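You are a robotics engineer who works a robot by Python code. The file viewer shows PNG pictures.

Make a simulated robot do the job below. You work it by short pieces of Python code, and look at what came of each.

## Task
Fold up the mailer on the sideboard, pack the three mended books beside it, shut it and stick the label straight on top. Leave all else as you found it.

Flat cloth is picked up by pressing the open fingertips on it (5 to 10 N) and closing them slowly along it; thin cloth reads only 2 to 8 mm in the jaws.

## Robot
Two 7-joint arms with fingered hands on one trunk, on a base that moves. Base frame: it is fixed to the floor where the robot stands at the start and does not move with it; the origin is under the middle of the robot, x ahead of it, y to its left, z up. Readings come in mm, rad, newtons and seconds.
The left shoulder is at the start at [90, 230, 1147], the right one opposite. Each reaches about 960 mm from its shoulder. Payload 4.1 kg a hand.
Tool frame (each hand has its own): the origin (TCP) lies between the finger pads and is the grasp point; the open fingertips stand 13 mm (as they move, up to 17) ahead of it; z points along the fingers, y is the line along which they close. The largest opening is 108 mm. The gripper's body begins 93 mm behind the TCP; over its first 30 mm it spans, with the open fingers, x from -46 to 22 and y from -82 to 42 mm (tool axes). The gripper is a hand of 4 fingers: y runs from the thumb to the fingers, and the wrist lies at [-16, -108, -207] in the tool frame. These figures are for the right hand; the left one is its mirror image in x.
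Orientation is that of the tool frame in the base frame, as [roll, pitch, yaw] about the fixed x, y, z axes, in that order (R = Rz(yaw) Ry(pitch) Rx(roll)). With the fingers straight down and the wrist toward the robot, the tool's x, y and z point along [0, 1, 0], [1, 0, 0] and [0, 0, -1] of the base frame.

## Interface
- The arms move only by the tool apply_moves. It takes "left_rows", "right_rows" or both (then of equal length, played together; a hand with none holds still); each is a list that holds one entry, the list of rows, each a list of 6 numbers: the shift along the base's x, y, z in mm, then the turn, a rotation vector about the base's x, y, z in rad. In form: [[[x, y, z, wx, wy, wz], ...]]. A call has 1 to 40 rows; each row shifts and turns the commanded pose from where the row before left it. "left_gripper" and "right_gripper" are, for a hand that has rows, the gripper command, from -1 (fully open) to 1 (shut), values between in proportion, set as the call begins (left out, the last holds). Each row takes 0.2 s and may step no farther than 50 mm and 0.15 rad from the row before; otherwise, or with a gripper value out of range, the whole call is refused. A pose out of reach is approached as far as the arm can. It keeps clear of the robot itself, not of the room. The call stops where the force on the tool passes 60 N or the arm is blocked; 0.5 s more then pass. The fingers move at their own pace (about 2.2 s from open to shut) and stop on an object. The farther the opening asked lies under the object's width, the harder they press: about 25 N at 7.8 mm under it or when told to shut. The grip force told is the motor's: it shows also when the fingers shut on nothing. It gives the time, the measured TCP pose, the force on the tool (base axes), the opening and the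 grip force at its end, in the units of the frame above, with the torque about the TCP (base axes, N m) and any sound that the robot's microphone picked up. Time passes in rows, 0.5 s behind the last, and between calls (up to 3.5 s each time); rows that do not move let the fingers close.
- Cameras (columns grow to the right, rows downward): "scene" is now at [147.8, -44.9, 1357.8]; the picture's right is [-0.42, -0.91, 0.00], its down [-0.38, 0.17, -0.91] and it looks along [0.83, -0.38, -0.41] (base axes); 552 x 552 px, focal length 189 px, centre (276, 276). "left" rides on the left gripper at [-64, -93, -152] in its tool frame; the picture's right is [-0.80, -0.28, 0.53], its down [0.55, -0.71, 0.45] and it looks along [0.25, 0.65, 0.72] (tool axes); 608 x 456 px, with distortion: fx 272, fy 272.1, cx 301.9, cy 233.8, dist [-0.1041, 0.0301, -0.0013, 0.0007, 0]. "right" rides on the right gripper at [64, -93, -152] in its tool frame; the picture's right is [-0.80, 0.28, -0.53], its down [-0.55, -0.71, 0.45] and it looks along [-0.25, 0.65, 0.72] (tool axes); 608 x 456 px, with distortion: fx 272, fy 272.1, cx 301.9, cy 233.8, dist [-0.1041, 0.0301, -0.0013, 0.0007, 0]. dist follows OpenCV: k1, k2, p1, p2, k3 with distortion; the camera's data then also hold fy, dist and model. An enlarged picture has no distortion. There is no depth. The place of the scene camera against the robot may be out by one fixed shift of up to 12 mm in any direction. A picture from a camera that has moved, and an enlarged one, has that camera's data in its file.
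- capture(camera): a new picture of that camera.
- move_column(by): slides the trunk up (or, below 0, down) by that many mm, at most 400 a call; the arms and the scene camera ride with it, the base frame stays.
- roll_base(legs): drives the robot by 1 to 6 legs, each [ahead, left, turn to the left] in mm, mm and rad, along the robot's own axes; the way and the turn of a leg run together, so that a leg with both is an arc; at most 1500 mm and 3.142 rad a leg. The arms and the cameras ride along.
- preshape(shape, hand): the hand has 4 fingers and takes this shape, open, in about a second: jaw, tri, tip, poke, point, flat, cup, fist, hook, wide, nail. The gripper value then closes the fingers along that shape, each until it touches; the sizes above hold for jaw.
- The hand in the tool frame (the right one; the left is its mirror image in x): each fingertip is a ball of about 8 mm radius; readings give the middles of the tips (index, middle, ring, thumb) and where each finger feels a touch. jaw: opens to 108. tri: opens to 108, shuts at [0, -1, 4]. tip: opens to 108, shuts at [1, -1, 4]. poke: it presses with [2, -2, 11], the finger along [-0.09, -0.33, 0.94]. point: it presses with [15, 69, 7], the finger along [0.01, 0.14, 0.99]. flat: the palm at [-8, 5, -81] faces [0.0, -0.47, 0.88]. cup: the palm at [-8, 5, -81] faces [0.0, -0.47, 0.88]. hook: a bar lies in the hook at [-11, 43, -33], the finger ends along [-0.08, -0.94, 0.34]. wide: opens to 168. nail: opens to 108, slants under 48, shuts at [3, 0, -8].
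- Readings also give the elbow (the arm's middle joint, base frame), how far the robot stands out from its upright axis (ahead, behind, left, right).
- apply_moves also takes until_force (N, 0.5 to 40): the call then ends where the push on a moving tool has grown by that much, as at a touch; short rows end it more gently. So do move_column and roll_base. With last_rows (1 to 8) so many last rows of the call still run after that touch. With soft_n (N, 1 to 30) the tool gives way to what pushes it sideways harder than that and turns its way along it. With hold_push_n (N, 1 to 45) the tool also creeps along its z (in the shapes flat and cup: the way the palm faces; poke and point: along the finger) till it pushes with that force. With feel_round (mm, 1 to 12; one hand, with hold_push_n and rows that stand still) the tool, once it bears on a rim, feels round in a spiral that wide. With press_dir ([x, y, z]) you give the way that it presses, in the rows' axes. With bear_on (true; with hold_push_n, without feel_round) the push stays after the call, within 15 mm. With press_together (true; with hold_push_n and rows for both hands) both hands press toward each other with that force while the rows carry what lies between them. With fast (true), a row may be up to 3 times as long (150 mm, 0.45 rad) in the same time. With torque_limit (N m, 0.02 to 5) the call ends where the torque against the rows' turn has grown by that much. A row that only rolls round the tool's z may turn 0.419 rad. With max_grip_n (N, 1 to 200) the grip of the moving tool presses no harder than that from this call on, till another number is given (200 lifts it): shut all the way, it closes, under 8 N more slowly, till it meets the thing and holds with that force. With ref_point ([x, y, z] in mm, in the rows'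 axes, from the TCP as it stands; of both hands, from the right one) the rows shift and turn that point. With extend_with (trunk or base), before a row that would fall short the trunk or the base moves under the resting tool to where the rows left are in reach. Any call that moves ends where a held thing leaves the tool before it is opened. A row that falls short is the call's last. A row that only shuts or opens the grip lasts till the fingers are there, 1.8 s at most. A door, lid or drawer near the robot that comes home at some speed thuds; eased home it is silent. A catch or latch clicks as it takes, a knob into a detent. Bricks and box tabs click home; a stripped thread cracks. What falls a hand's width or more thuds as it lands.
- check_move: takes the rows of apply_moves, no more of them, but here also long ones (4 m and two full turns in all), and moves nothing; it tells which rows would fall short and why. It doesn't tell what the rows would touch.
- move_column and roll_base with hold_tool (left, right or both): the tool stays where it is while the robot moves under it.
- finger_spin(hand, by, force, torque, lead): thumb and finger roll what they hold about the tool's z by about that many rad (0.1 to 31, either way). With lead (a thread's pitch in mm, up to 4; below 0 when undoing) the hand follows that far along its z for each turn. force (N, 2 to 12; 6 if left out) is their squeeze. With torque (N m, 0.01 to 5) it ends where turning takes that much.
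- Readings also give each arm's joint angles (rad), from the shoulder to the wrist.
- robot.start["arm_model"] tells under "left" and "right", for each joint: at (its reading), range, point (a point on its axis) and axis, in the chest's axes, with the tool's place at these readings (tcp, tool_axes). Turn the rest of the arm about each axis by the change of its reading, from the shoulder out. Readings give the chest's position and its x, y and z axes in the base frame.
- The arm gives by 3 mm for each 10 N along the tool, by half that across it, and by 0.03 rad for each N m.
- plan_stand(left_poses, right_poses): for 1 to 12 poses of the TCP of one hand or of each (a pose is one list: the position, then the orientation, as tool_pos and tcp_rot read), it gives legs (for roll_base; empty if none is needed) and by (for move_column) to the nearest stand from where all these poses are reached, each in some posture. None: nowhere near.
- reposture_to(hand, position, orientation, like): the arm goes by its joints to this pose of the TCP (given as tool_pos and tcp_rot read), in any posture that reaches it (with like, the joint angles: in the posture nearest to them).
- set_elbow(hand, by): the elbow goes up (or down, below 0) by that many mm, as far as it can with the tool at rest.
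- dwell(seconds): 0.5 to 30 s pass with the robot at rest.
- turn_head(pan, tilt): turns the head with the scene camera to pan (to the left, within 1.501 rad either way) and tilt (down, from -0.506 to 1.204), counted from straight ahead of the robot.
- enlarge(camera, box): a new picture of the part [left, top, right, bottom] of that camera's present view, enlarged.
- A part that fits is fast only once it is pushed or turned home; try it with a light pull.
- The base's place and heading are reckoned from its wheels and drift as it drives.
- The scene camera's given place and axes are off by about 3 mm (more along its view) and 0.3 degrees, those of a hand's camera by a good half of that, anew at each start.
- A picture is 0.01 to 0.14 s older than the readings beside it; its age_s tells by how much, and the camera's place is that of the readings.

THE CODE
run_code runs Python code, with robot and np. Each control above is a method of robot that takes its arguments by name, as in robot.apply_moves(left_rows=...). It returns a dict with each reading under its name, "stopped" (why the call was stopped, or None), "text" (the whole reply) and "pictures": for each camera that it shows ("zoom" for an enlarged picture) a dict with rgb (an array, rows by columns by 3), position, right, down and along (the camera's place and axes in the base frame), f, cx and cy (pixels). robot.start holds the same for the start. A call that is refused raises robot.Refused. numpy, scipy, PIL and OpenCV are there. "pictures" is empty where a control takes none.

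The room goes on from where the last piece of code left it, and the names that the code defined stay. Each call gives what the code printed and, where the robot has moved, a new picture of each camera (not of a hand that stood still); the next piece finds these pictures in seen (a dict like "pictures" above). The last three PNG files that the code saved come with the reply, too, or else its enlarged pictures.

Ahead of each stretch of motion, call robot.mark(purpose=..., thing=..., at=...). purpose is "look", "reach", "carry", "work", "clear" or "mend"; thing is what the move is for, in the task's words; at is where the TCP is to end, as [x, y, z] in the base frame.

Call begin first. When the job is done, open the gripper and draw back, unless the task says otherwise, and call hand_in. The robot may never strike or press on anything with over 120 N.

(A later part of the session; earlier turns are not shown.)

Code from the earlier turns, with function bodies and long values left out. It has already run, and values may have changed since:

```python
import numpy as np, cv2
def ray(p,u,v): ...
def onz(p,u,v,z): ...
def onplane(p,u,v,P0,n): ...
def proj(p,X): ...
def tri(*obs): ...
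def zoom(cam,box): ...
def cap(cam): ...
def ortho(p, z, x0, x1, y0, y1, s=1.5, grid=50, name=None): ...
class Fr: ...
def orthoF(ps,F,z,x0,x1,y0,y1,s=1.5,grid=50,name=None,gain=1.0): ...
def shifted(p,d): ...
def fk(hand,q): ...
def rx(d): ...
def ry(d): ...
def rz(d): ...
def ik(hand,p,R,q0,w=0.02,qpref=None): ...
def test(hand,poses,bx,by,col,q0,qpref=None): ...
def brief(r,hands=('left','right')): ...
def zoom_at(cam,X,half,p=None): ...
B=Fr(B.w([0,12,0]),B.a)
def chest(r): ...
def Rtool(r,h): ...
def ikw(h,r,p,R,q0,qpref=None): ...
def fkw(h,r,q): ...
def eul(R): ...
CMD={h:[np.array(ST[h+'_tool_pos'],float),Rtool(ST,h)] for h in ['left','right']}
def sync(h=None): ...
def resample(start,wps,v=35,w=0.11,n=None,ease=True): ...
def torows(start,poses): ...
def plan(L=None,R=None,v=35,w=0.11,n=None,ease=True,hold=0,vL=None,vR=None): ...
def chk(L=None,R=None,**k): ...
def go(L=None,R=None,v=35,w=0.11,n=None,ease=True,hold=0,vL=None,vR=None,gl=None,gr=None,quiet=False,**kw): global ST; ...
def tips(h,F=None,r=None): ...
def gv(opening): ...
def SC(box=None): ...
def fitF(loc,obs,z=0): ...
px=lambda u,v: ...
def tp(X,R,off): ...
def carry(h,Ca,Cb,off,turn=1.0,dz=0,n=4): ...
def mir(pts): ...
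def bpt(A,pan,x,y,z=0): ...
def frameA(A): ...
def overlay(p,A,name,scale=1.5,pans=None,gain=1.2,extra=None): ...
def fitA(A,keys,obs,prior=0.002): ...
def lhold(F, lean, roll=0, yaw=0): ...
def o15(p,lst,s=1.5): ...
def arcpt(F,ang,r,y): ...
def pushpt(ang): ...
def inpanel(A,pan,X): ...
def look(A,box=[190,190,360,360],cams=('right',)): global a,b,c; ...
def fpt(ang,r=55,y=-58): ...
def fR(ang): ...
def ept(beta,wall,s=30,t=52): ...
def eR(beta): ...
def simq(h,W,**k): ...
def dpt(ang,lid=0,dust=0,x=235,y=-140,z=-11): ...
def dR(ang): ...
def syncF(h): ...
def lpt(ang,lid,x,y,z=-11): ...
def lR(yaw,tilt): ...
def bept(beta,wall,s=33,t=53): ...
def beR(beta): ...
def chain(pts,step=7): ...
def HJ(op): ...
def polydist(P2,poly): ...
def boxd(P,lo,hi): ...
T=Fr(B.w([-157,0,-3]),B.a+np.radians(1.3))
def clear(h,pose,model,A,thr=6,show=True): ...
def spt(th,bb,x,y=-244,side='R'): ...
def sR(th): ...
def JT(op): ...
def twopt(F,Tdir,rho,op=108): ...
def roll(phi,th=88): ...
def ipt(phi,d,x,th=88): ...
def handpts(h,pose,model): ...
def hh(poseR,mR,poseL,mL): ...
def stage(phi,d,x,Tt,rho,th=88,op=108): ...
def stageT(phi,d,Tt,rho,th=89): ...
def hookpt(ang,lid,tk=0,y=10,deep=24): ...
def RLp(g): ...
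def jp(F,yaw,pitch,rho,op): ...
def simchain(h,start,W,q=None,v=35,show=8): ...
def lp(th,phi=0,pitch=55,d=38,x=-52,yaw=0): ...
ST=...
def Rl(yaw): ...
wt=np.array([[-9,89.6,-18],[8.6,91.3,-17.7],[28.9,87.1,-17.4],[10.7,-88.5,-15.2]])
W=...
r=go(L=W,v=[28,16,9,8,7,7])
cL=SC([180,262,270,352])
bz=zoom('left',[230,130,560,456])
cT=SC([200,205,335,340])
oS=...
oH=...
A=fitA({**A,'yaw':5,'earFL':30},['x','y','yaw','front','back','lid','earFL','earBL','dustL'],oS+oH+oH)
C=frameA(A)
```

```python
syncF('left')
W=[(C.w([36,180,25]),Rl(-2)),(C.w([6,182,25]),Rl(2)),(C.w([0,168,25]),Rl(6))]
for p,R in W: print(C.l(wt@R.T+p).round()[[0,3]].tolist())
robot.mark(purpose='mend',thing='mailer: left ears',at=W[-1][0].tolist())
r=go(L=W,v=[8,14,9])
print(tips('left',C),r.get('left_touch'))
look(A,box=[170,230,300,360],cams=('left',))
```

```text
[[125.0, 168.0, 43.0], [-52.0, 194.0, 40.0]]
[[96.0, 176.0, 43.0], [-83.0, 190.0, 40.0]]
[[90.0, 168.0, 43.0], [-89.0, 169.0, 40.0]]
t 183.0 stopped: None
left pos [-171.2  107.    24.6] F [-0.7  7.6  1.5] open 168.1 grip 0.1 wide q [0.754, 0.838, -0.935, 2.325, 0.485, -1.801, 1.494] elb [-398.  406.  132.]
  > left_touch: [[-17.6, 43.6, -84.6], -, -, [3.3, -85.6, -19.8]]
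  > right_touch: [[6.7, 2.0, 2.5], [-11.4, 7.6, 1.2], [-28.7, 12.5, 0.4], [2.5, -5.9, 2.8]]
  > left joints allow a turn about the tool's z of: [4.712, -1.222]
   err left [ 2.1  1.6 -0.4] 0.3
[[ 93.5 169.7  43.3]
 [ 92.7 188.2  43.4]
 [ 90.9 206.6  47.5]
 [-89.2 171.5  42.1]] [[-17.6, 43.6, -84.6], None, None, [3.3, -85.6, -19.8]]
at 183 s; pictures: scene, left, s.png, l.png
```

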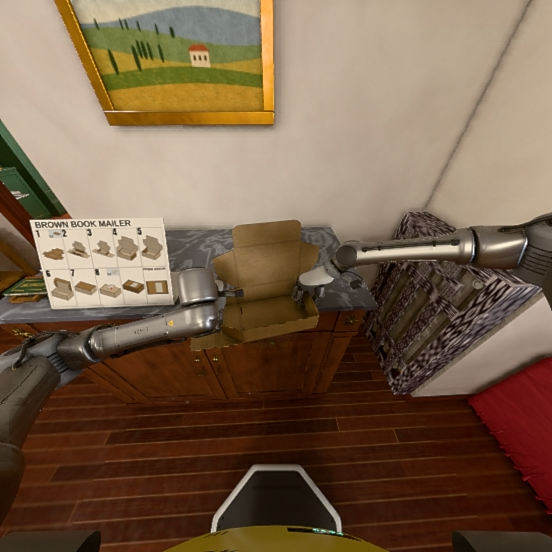

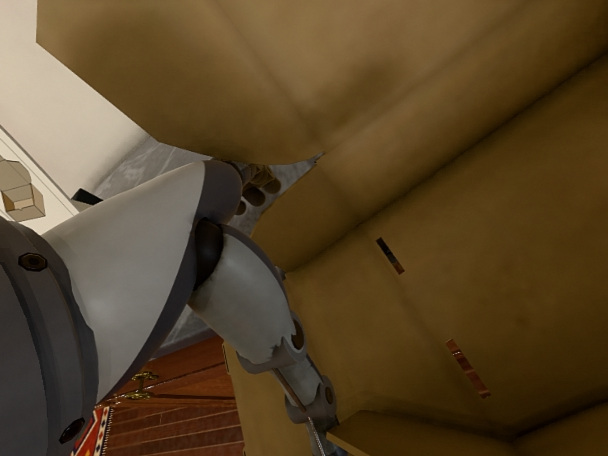

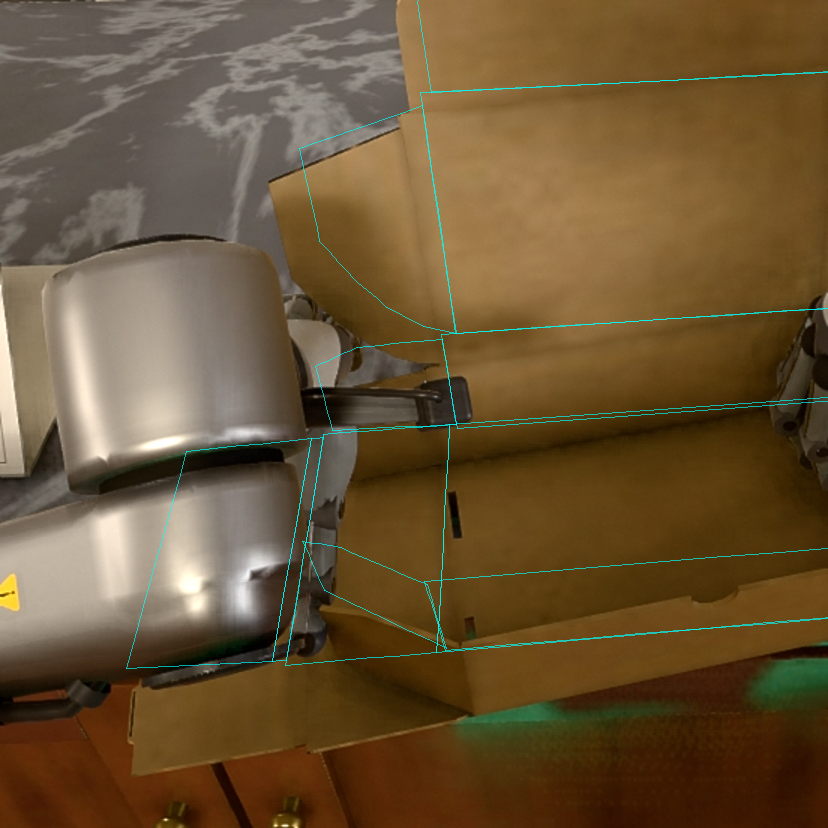

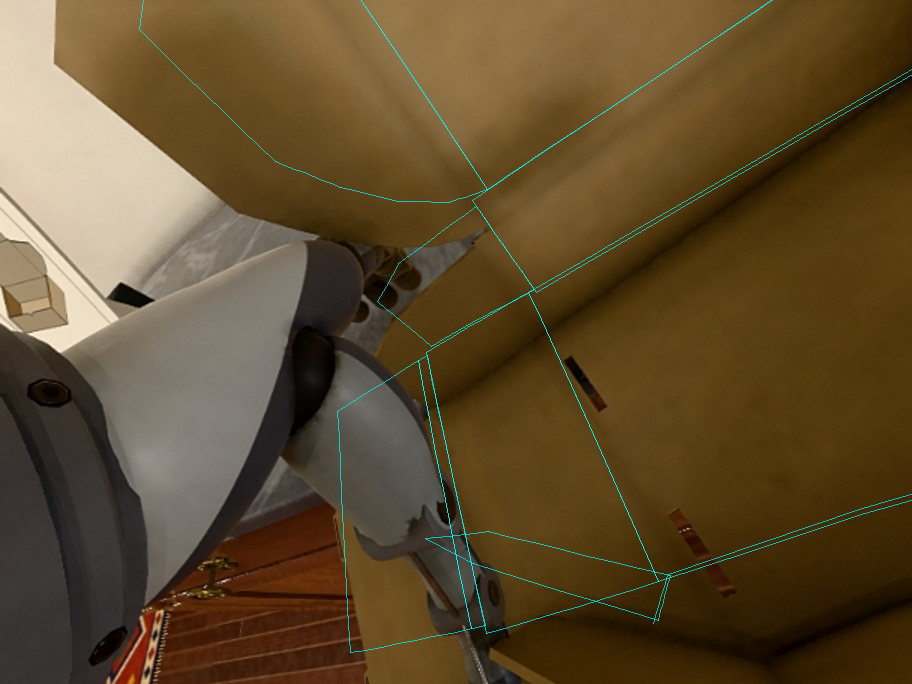

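```python
bz=zoom('left',[230,130,560,456]); overlay(bz,A,'l.png',pans=[],gain=2.0)
cT=SC([185,210,335,360]); overlay(cT,A,'r.png',pans=[],gain=1.4)
print(ST['text'])
```

```text
t: 183.0
left_tool_pos: [516.8, -180.4, 1038.6]
left_tcp_rot: [-3.141, 0.004, 2.078]
left_contact_force: [-3.0, 7.0, 1.5]
left_wrist_torque: [-0.37, 0.0, -0.34]
left_opening: 168.1
left_grasp_force: 0.1
left_shape: wide
left_fingertips: [[-9.1, 90.8, -18.7], [9.4, 91.9, -18.9], [27.9, 91.9, -23.1], [11.4, -90.8, -17.5]]
left_touch: [[-17.6, 43.6, -84.6], -, -, [3.3, -85.6, -19.8]]
left_joint angles: [0.754, 0.838, -0.935, 2.325, 0.485, -1.801, 1.494]
left_elbow: [207.7, 32.4, 1145.8]
right_tool_pos: [631.7, -438.4, 1026.7]
right_tcp_rot: [3.086, 0.001, -2.845]
right_contact_force: [1.9, -5.2, 2.9]
right_wrist_torque: [-0.05, -0.1, 0.36]
right_opening: 11.9
right_grasp_force: 20.1
right_shape: jaw
right_fingertips: [[9.0, 8.5, 3.1], [-8.8, 11.8, 2.3], [-27.5, 17.6, 0.5], [1.1, -10.9, 3.4]]
right_touch: [[6.7, 2.0, 2.5], [-11.4, 7.6, 1.2], [-28.7, 12.5, 0.4], [2.5, -5.9, 2.8]]
right_joint angles: [1.48, 1.007, -1.616, 1.866, 2.073, -0.614, -0.731]
right_elbow: [548.6, -834.6, 1372.2]
left joints allow a turn about the tool's z of: [4.712, -1.222]
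trunk travel left (down, up): [-822.0, 118.0]
robot x, y, heading: [29.9, -520.5, 0.302]
stands out: [669.0, 289.0, 550.0, 535.0]
chest position: [34.1, -518.6, 1314.6]
chest axes: [[0.9536, 0.301, -0.0036], [-0.301, 0.9536, -0.0004], [0.0033, 0.0015, 1.0]]
head pan, tilt: [-0.002, 0.7]
at 183 s; pictures: l.png, r.png
```

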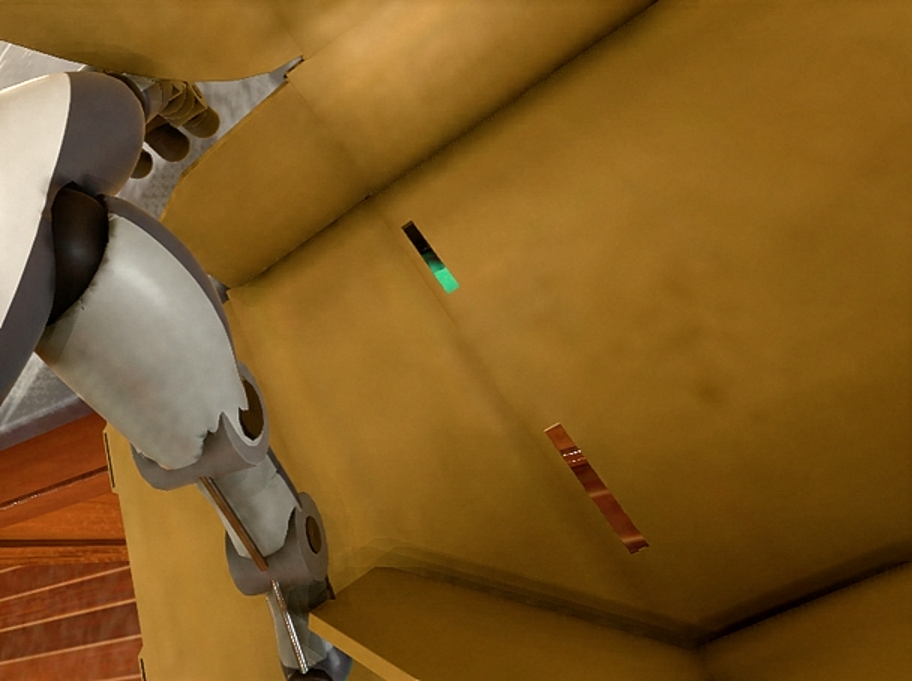

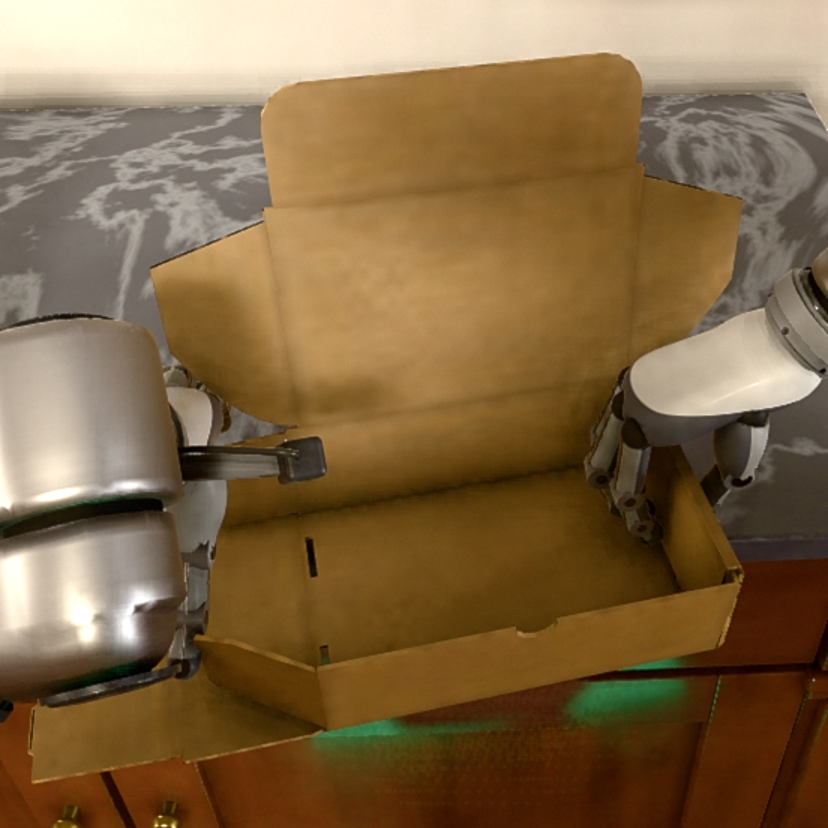

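```python
oS=o15(cT,[(32,779,'inL',(-71,267)),(309,538,'base',(56,109.4)),(314,576,'base',(25,109.4)),(324,646,'base',(-25,109.4)),(316,667,'front',(-150,113)),(195,639,'earFL',(-131,185)),(263,209,'lid',(298,105)),(644,164,'lid',(298,-105)),(739,584,'front',(-150,-113)),(151,269,'dustL',(269,168))])
oH=o15(bz,[(407,223,'base',(56,109.4)),(453,291,'base',(25,109.4)),(552,426,'base',(-25,109.4)),(640,551,'base',(-56,109.4)),(310,616,'earFL',(-131,185)),(183,176,'earBL',(144,160)),(230,288,'earBL',(80,185)),(289,79,'back',(151,113))])
A1=dict(A)
A=fitA({**A,'yaw':13},['x','y','yaw','front','back','lid','earFL','earBL','dustL'],oS+oH+oH);C=frameA(A)
Ap=fitA(A,['x','y','yaw','front','back','lid','earFL','earBL','dustL','z','pitch','roll'],oS+oH+oH)
print(tips('left',C),C.l(ST['left_tool_pos']));print(tips('right',C),C.l(ST['right_tool_pos']))
print([C.l(bpt(A,*k)).round(1) for k in (('earFL',-120,185,-3),('earBL',120,185,-3),('dustL',190,155))])
overlay(cT,A,'s.png',gain=1.4)
```

```text
{'x': -175.4, 'y': -66.5, 'yaw': 12.8, 'front': 79.3, 'back': 85.6, 'lid': -1.3, 'earFL': 35.1, 'earBL': -2.4, 'dustL': -7.2} res [1.6 0.8 0.7 1.7 0.5 3.9 2.5 5.5 1.8 1.4 1.7 0.3 0.7 0.5 2.2 1.6 3.2 0.9 1.7 0.3 0.7 0.5 2.2 1.6 3.2 0.9]
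{'x': -176.3, 'y': -66.7, 'yaw': 12.5, 'front': 86.2, 'back': 85.9, 'lid': -5.9, 'earFL': 33.1, 'earBL': -0.4, 'dustL': -3.6, 'z': -0.4, 'pitch': 3.9, 'roll': 0.3} res [0.8 1.8 0.8 0.4 0.3 1.1 0.9 1.5 1.1 1.1 0.3 0.4 1.4 0.6 0.6 0.9 1.  1.  0.3 0.4 1.4 0.6 0.6 0.9 1.  1. ]
[[133.  156.   43.3]
 [134.7 174.4  43.4]
 [135.4 192.9  47.5]
 [-47.8 182.9  42.1]] [ 42.5 168.2  24.6]
[[   1.  -101.4   10.1]
 [  19.1 -102.6   11.1]
 [  38.6 -101.7   13.2]
 [   4.  -122.1    8.7]] [   7.6 -112.    12.7]
[array([-45.5, 172.8,  48.2]), array([ 84.8, 184.9,  41. ]), array([ 91.3, 154.8, 110.6])]
at 183 s; pictures: s.png
```

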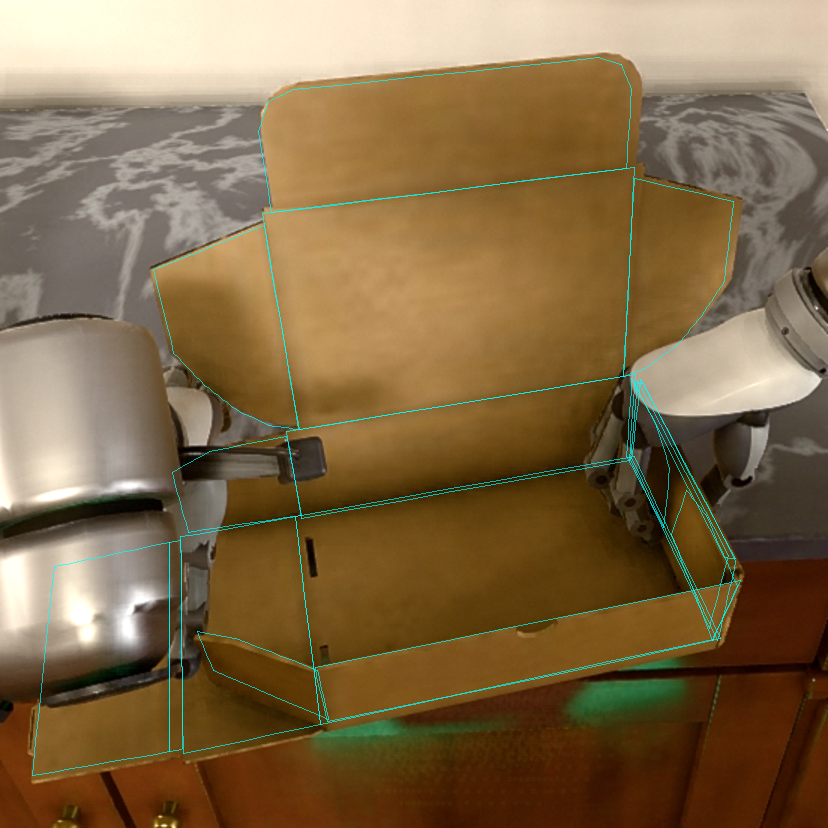

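```python
syncF('left');syncF('right')
A=dict(Ap);C=frameA(A)
pR0,RR0=CMD['right'];pL0,RL0=CMD['left']
dyaw=-14.5;dx=np.array([16,0,0.])
WL=[];WR=[]
relL=C.l(pL0);print(relL,C.l(pR0))
for f,g in [(0.13,0.45),(0.27,0.9),(0.45,1),(0.62,1),(0.78,1),(0.92,1),(1,1)]:
    Rz=rz(dyaw*f)
    pr=pR0+B.R@dx*f
    pl=C.w(relL+np.array([-20*g,1.5*g,15*min(1,f*1.8)]))
    WL.append((pr+Rz@(pl-pR0),Rz@RL0));WR.append((pr,RR0))
    print(B.l(WL[-1][0]).round(1))
robot.mark(purpose='mend',thing='mailer',at=WL[-1][0].tolist())
psL=resample(CMD['left'],WL,v=1e3,w=0.04,n=10,ease=False);psR=resample(CMD['right'],WR,n=10,ease=False)
r=robot.apply_moves(left_rows=[torows(CMD['left'],psL)],right_rows=[torows(CMD['right'],psR)],left_gripper=1-2*128/168);ST=r
if r['stopped']: sync()
else: CMD['left']=list(psL[-1]);CMD['right']=list(psR[-1])
brief(r);print(r['left_fingertips'])
o=pR0+B.R@dx+rz(dyaw)@(C.w([0,0,0])-pR0);A.update(x=B.l(o)[0],y=B.l(o)[1],yaw=A['yaw']+dyaw,pitch=0,roll=0,z=0,back=89,front=85,lid=-2,dustL=-2);C=frameA(A);print(A)
print(tips('left',C))
look(A,box=[180,220,330,370],cams=('left',))
```

```text
[ 42.4 167.3  24.1] [   9.3 -111.2   11.8]
[-168.8  105.6   27.7]
[-165.7  105.7   31.4]
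[-152.1  106.6   36.3]
[-137.3  107.    39.1]
[-123.4  107.    39.1]
[-111.2  106.5   39.1]
[-104.3  106.1   39.1]
t 185.2 stopped: stopped in row 9 (left hand): the held thing left the tool; the commanded pose is now the measured one
left pos [-130.1  105.9   41.4] F [ 0.2  0.8 -0.5] open 128.8 grip 0.0 wide q [0.81, 0.871, -0.892, 2.222, 0.585, -1.628, 1.281] elb [-390.  412.  154.]
right pos [-131.5 -173.3   13. ] F [0.6 0.2 0.5] open 12.0 grip 20.1 jaw q [1.466, 0.986, -1.588, 1.82, 2.094, -0.648, -0.754] elb [-338. -520.  350.]
  > right_touch: [[8.9, 6.2, 2.8], [-10.1, 7.0, 0.8], [-27.5, 9.1, -1.2], [1.9, -2.3, 2.0]]
  > left joints allow a turn about the tool's z of: [4.363, -1.571]
  > right joints allow a turn about the tool's z of: [0.175, -2.793]
  > stopped in row 9 (left hand): the held thing left the tool; the commanded pose is now the measured one
[[-9.2, 74.7, -4.5], [10.0, 71.8, -0.8], [27.3, 72.4, -6.4], [8.3, -70.3, -4.0]]
{'x': np.float64(-132.57861431313384), 'y': np.float64(-61.79153155965382), 'yaw': -2.0, 'z': 0, 'pitch': 0, 'back': 89, 'front': 85, 'lid': -2, 'dustR': 1.8, 'tuck': 3.0, 'earFR': 90, 'earBR': 90, 'outR': 90, 'stripR': 70, 'inR': 110, 'earFL': 33.1, 'earBL': -0.4, 'dustL': -2, 'roll': 0}
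[[ 71.7 162.   45.6]
 [ 67.9 181.1  42.1]
 [ 67.7 198.4  47.8]
 [-73.9 172.6  45.6]]
at 185 s; pictures: scene, right, left, s.png, l.png
```

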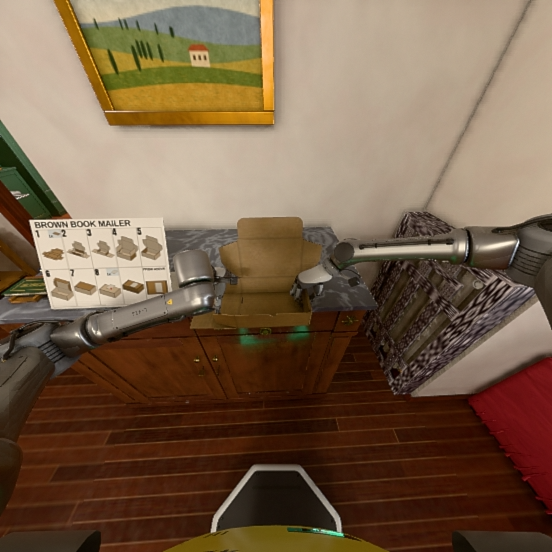

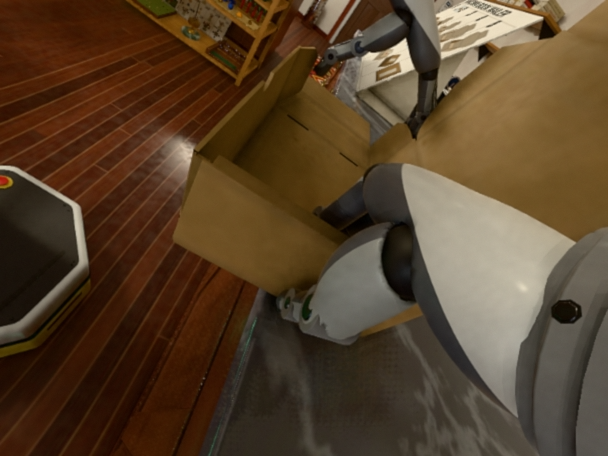

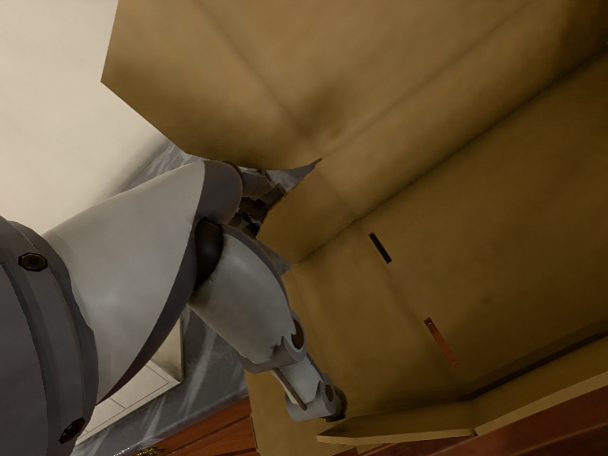

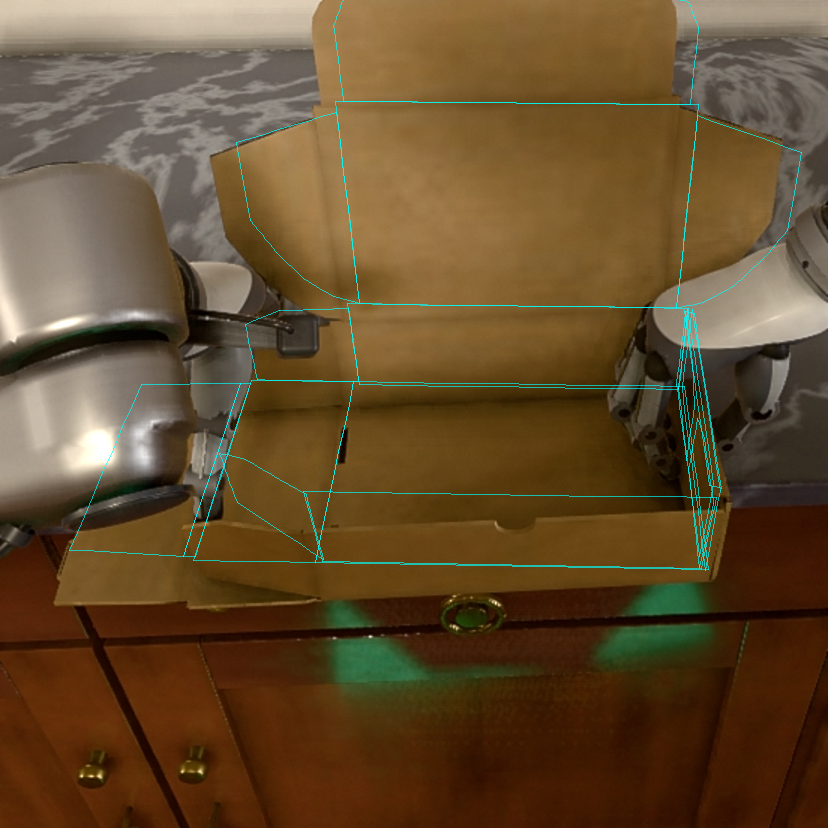

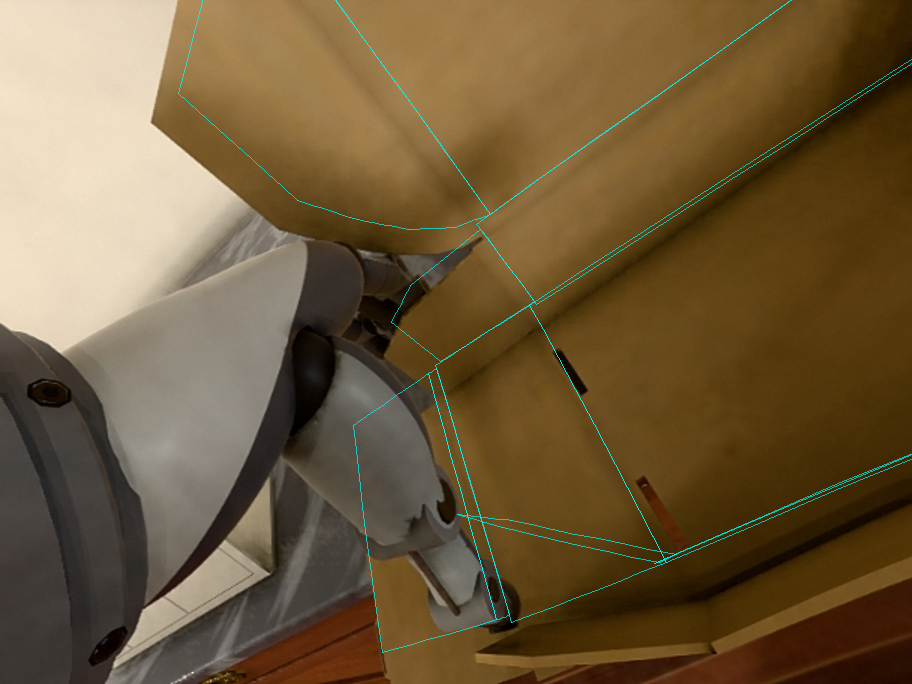

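```python
bz=zoom('left',[230,130,560,456]); overlay(bz,A,'l.png',pans=[],gain=2.0)
cT=SC([185,205,335,355]); overlay(cT,A,'r.png',pans=[],gain=1.4)
az=zoom('right',[160,30,460,330]); overlay(az,A,'s.png',pans=[],gain=1.8)
```

```text
at 185 s; pictures: l.png, r.png, s.png
```

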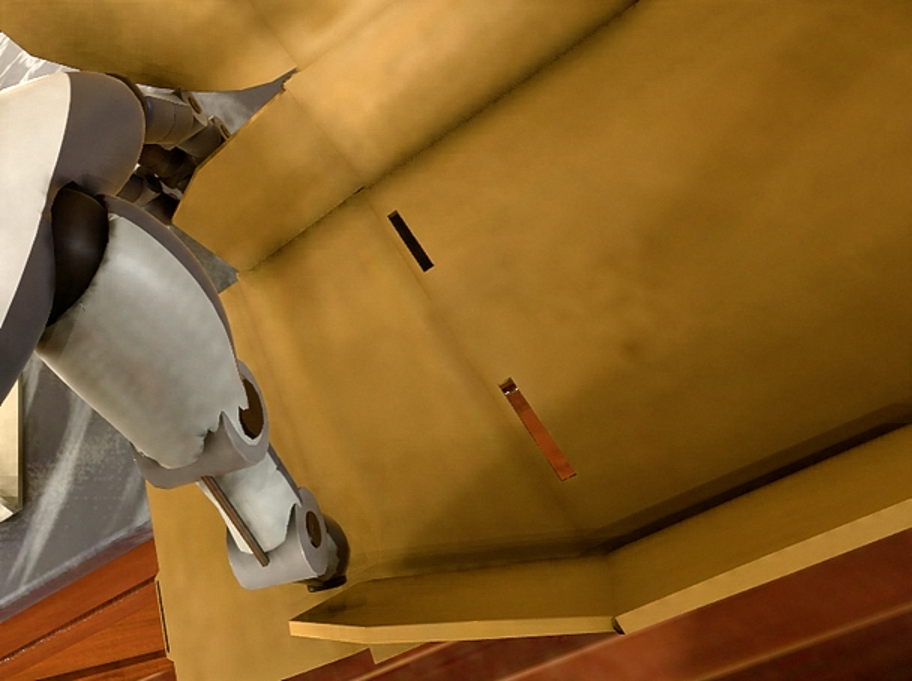

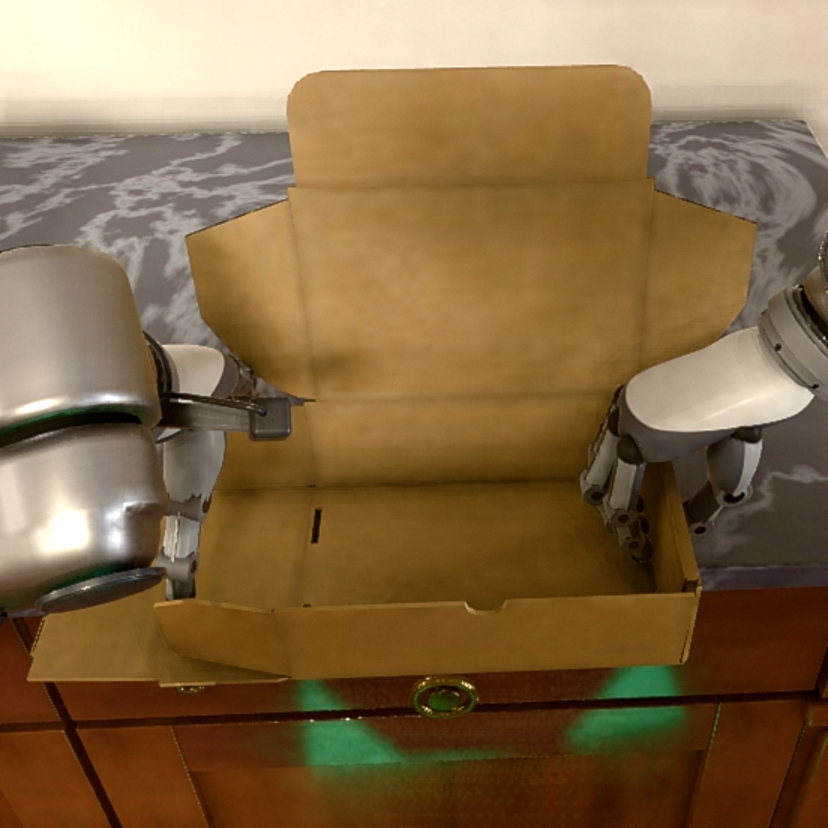

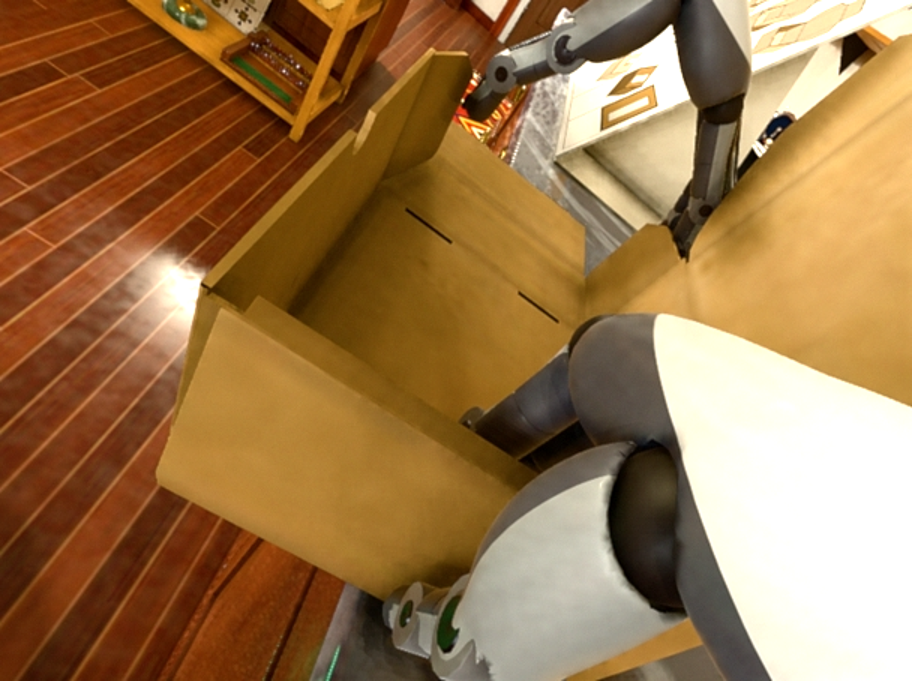

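```python
oS=o15(cT,[(27,679,'inL',(-71,267)),(318,509,'base',(56,109.4)),(314,543,'base',(25,109.4)),(307,605,'base',(-25,109.4)),(272,613,'front',(-150,113)),(154,605,'earFL',(-131,185)),(288,188,'lid',(298,105)),(655,179,'lid',(298,-105)),(696,596,'front',(-150,-113)),(186,236,'dustL',(269,168))])
oH=o15(bz,[(392,213,'base',(56,109.4)),(429,269,'base',(25,109.4)),(505,380,'base',(-25,109.4)),(569,478,'base',(-56,109.4)),(289,622,'earFL',(-131,185)),(172,222,'earBL',(131,185)),(238,271,'earBL',(80,185)),(284,88,'back',(151,113)),(612,619,'front',(-150,113)),(374,663,'outL',(-77,190))])
oR=o15(az,[(406,209,'base',(-56,109.4)),(451,242,'base',(-25,109.4)),(519,292,'base',(25,109.4)),(558,322,'base',(56,109.4)),(585,226,'inL',(71,267)),(157,478,'base',(-77,-118.5,-1.5)),(221,309,'outR',(-77,-191,-3)),(204,284,'front',(-150,-113))])
Ap=fitA({**A,'yaw':3,'earFL':12},['x','y','yaw','front','back','lid','earFL','earBL','dustL','z','pitch','roll'],oS+oH+oR)
A=fitA({**A,'yaw':3,'earFL':12},['x','y','yaw','front','back','lid','earFL','earBL','dustL'],oS+oH+oR);C=frameA(A)
print(tips('left',C),C.l(ST['left_tool_pos']));print(tips('right',C),C.l(ST['right_tool_pos']))
print([C.l(bpt(Ap,*k)).round(1) for k in (('earFL',-120,185,-3),('earBL',120,185,-3),('dustL',190,155))])
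overlay(cT,Ap,'s.png',gain=1.4)
for y in (-117,0,117,230,267): 
    xs=np.linspace(-60,60,121); d=[T.l(C.w([x,y,0]))[0] for x in xs]; print(y,np.interp(0,d,xs).round(1))
```

```text
{'x': -144.6, 'y': -57.8, 'yaw': 1.5, 'front': 84.5, 'back': 84.9, 'lid': -3.7, 'earFL': 14.6, 'earBL': -1.1, 'dustL': -1.4, 'z': -1.3, 'pitch': 1.5, 'roll': -0.2} res [1.3 2.  1.1 1.  1.5 1.7 0.5 2.2 2.2 0.9 1.3 0.9 2.1 1.  1.4 0.4 2.  0.5 2.2 0.1 0.4 0.2 0.4 1.3 1.2 1.7 0.4 0.4]
{'x': -144.7, 'y': -58.4, 'yaw': 1.8, 'front': 82.5, 'back': 85.9, 'lid': -3.5, 'earFL': 14.7, 'earBL': -1.6, 'dustL': -0.5} res [2.4 1.9 1.5 2.1 2.9 2.5 1.4 1.8 2.1 1.7 1.5 0.7 1.8 1.  2.3 0.8 2.2 0.1 3.4 1.4 2.4 2.  1.3 1.5 0.8 1.  1.9 1.4]
[[ 94.3 153.1  45.6]
 [ 91.8 172.4  42.1]
 [ 92.7 189.7  47.8]
 [-50.3 173.3  45.6]] [ 19.8 163.8  41.4]
[[   0.9 -103.    10.5]
 [  18.5 -103.    12.6]
 [  37.5 -102.3   13.5]
 [   8.1 -123.    10. ]] [   9.6 -115.2   13. ]
[array([-64.5, 184.1,  39.3]), array([ 83.7, 185.3,  41.3]), array([ 87.3, 155.5, 111.2])]
-117 -12.0
0 -11.0
117 -10.0
230 -9.0
267 -8.6
at 185 s; pictures: s.png
```

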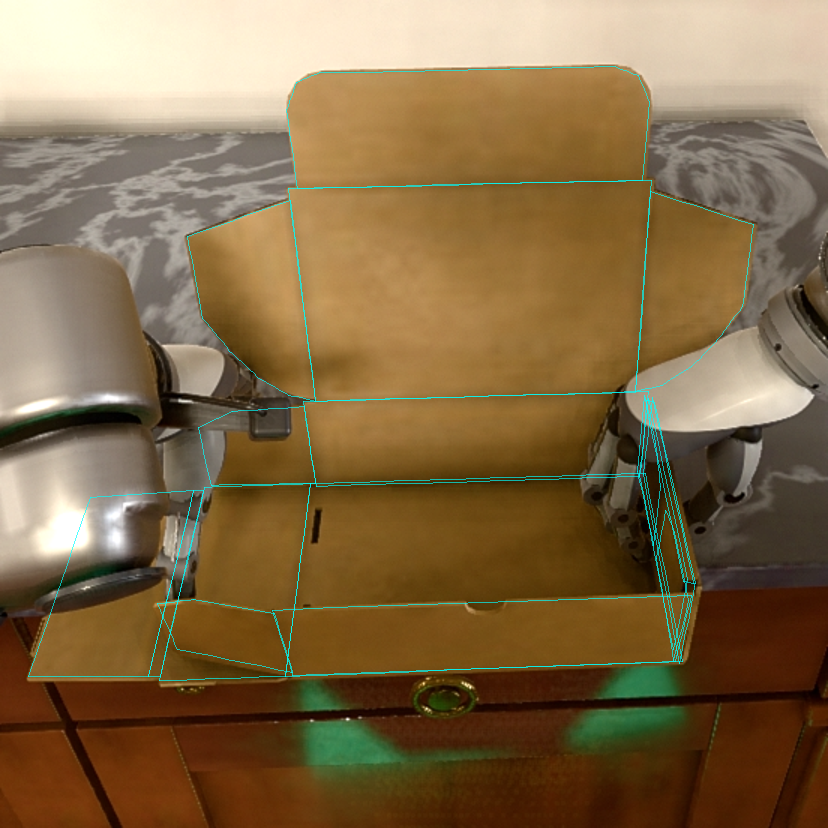

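```python
A={**Ap,'z':0,'pitch':0,'roll':0,'front':83,'back':86};C=frameA(A)
sync('left')
W=[(C.w([25,188,39]),Rl(-4)),(C.w([18,194,30]),Rl(-6)),(C.w([7,193,25]),Rl(-6)),(C.w([5,180,24]),Rl(0)),(C.w([5,168,24]),Rl(6))]
for p,R in W: print(C.l(wt@R.T+p).round()[[0,3]].tolist())
robot.mark(purpose='mend',thing='mailer: left ears',at=W[-1][0].tolist())
r=go(L=W,v=[16,7,8,9,9],w=0.07,gl=-1)
print(tips('left',C),r.get('left_touch'))
look(A,box=[170,230,300,360],cams=('left',))
```

```text
[[114.0, 173.0, 57.0], [-63.0, 205.0, 54.0]]
[[106.0, 176.0, 48.0], [-69.0, 214.0, 45.0]]
[[95.0, 175.0, 43.0], [-80.0, 213.0, 40.0]]
[[95.0, 171.0, 42.0], [-83.0, 191.0, 39.0]]
[[95.0, 168.0, 42.0], [-84.0, 169.0, 39.0]]
t 187.6 stopped: None
left pos [-143.8  110.2   23.6] F [-0.   1.8  0.9] open 167.6 grip 0.0 wide q [0.756, 0.841, -0.901, 2.244, 0.501, -1.703, 1.384] elb [-397.  407.  134.]
  > left_touch: [[-11.3, 76.4, -39.0], -, -, [-3.5, -55.6, -38.9]]
  > right_touch: [[8.6, 6.5, 2.7], [-10.3, 7.3, 1.3], [-27.7, 8.0, -0.6], [1.1, -2.9, 1.7]]
  > left joints allow a turn about the tool's z of: [4.538, -1.396]
   err left [ 0.2 -0.  -0.4] 0.4
[[ 96.7 168.9  42.9]
 [ 95.1 186.5  43. ]
 [ 94.3 205.   46.1]
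 [-86.1 169.6  40.3]] [[-11.3, 76.4, -39.0], None, None, [-3.5, -55.6, -38.9]]
at 188 s; pictures: scene, left, s.png, l.png
```

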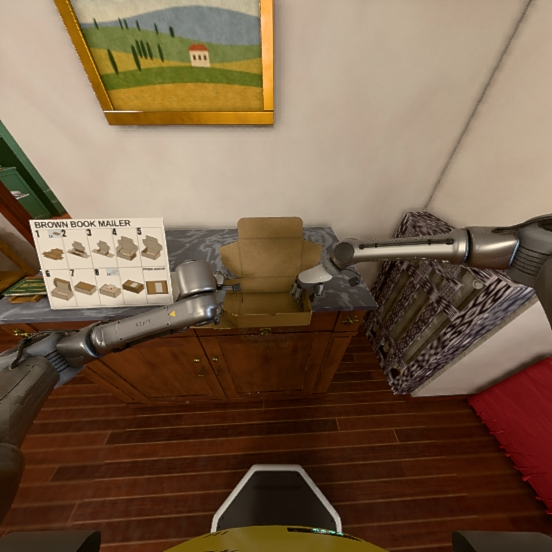

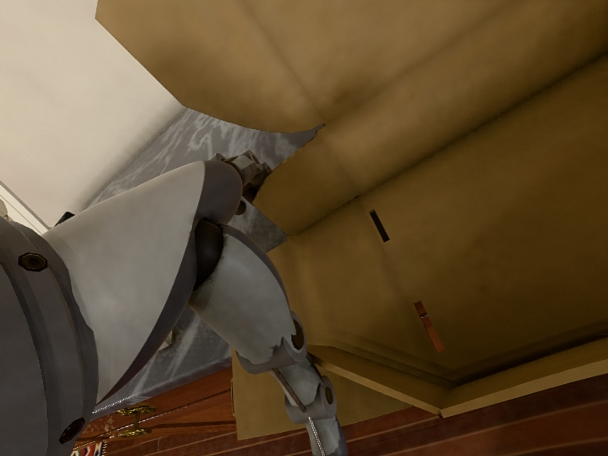

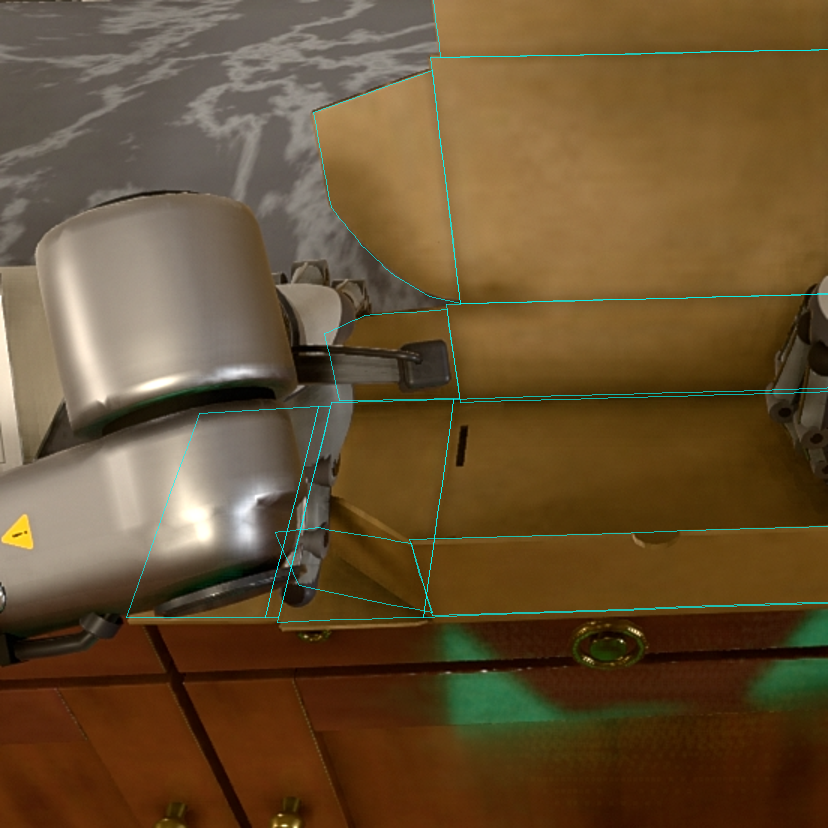

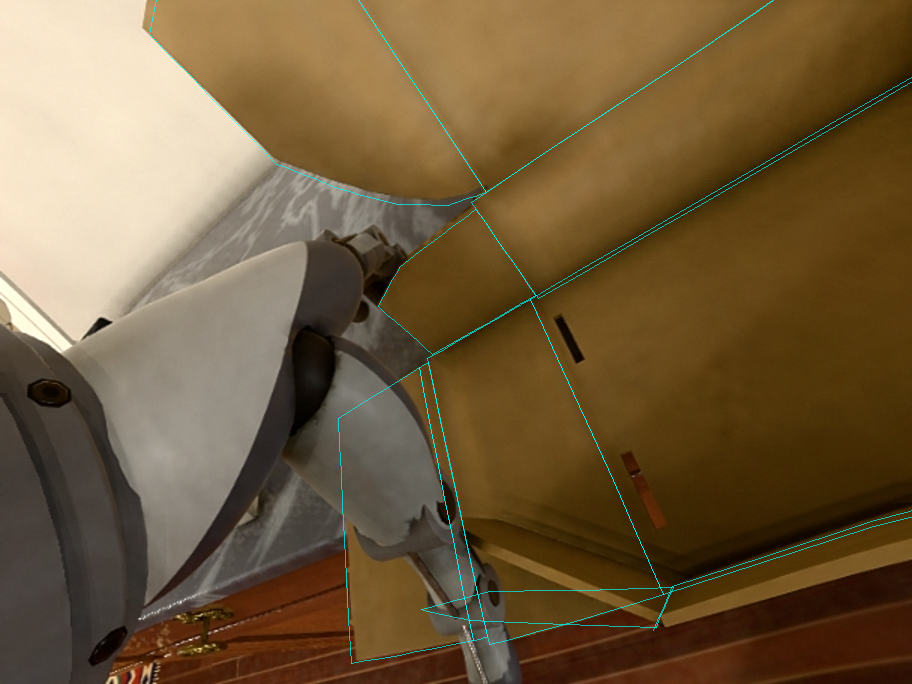

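```python
W=[(C.w([5,163,33]),Rl(6)),(C.w([4,156,41]),Rl(6)),(C.w([3,150,43]),Rl(7))]
robot.mark(purpose='work',thing='mailer: left ears',at=W[-1][0].tolist())
r=go(L=W,n=7,ease=False,hold=1,gl=1-2*70/168)
print(tips('left',C),r.get('left_touch'),r['left_fingertips'])
look(A,box=[170,230,300,360],cams=('left',))
```

```text
t 189.7 stopped: None
left pos [-146.6   91.7   43.7] F [0.1 0.4 0.4] open 137.3 grip 19.7 wide q [0.813, 0.806, -0.906, 2.258, 0.534, -1.778, 1.426] elb [-378.  392.  138.]
  > left_touch: [[-11.6, 71.0, -22.0], [6.6, 63.4, -4.6], -, [-3.7, -45.9, -25.2]]
  > right_touch: [[9.2, 6.5, 2.7], [-9.9, 6.3, 1.3], [-27.4, 6.7, -0.1], [1.4, -3.4, 1.2]]
  > left joints allow a turn about the tool's z of: [4.538, -1.222]
   err left [-1.  -0.6  0.7] 0.4
[[ 79.  149.5  54.4]
 [ 69.8 167.6  48.6]
 [ 76.9 186.1  54.7]
 [-45.  148.6  41.1]] [[-11.6, 71.0, -22.0], [6.6, 63.4, -4.6], None, [-3.7, -45.9, -25.2]] [[-9.0, 76.5, -10.5], [10.1, 69.5, -4.8], [27.6, 78.7, -11.0], [4.6, -46.7, 2.5]]
at 190 s; pictures: scene, left, s.png, l.png
```

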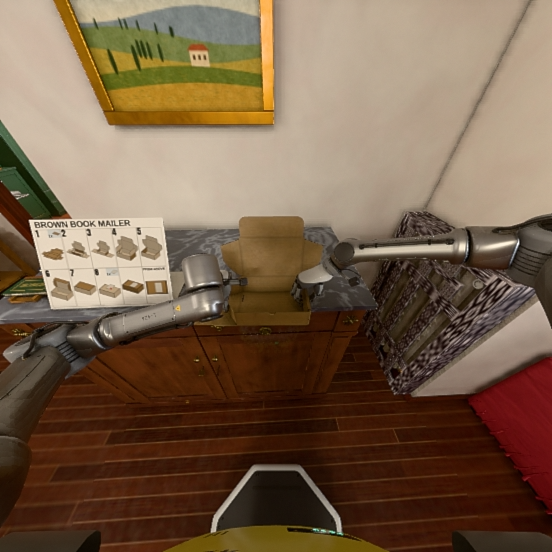

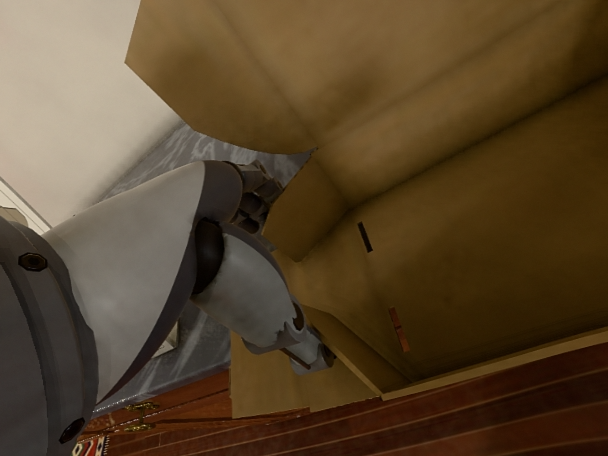

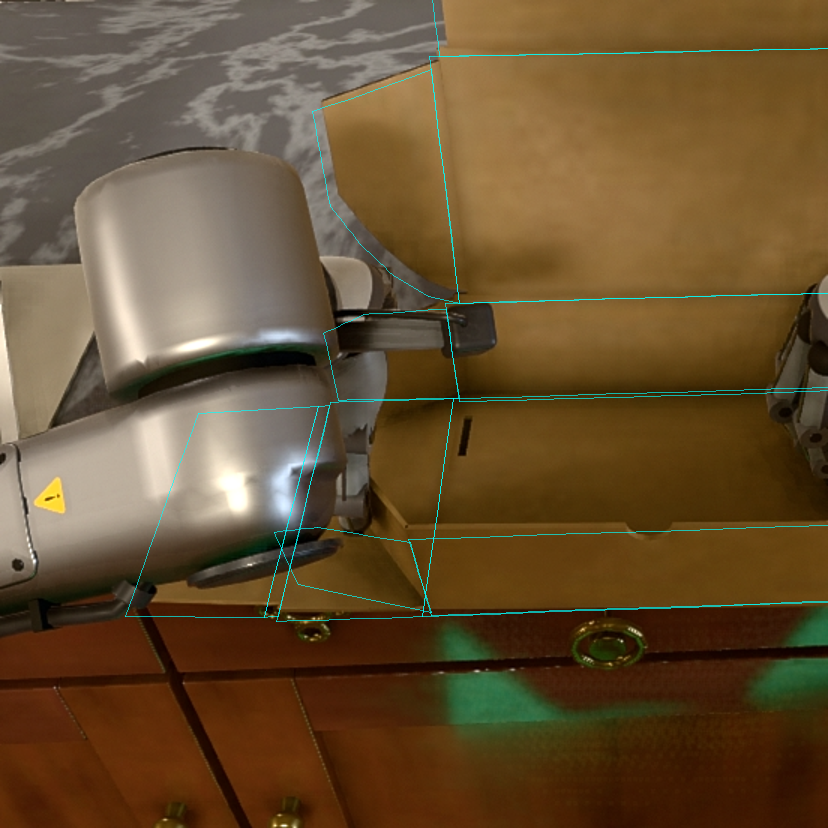

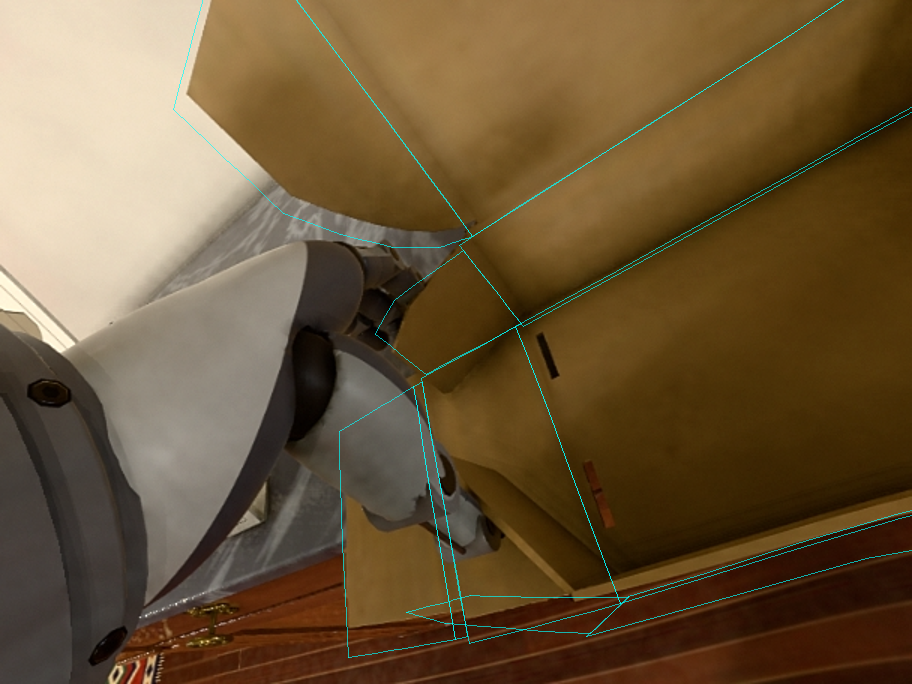

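```python
W=[(C.w([2,147,43]),Rl(7))]
robot.mark(purpose='work',thing='mailer: left ears',at=W[-1][0].tolist())
r=go(L=W,n=4,ease=False,hold=2,gl=1-2*56/168,max_grip_n=200)
print(tips('left',C),r.get('left_touch'),r['left_fingertips'],r['left_wrist_torque'],r['right_wrist_torque'],r['right_contact_force'])
look(A,box=[170,230,300,360],cams=('left',))
```

```text
t 191.9 stopped: None
left pos [-145.7   88.2   42.3] F [-0.   2.2 -0.9] open 37.5 grip 3.6 wide q [0.817, 0.798, -0.911, 2.257, 0.529, -1.785, 1.431] elb [-376.  386.  138.]
  > left_touch: [[-14.0, 30.2, 4.0], -, -, [-8.4, -13.7, 0.9]]
  > right_touch: [[7.2, 5.9, 3.7], [-8.9, 7.0, 0.9], [-27.2, 8.4, -2.0], [0.5, -3.3, 2.2]]
  > left joints allow a turn about the tool's z of: [4.538, -1.222]
   err left [ 0.7 -1.  -0.7] 0.3
[[ 37.6 142.9  38.9]
 [ 27.2 159.2  38.5]
 [ 39.6 177.   41.8]
 [-11.  143.9  39.9]] [[-14.0, 30.2, 4.0], None, None, [-8.4, -13.7, 0.9]] [[-7.2, 34.3, 3.5], [10.2, 25.9, 3.8], [26.4, 40.3, 0.5], [-0.4, -13.9, 2.4]] [0.02, 0.06, 0.02] [-0.04, 0.0, 0.1] [0.9, -0.5, 0.6]
at 192 s; pictures: scene, left, s.png, l.png
```

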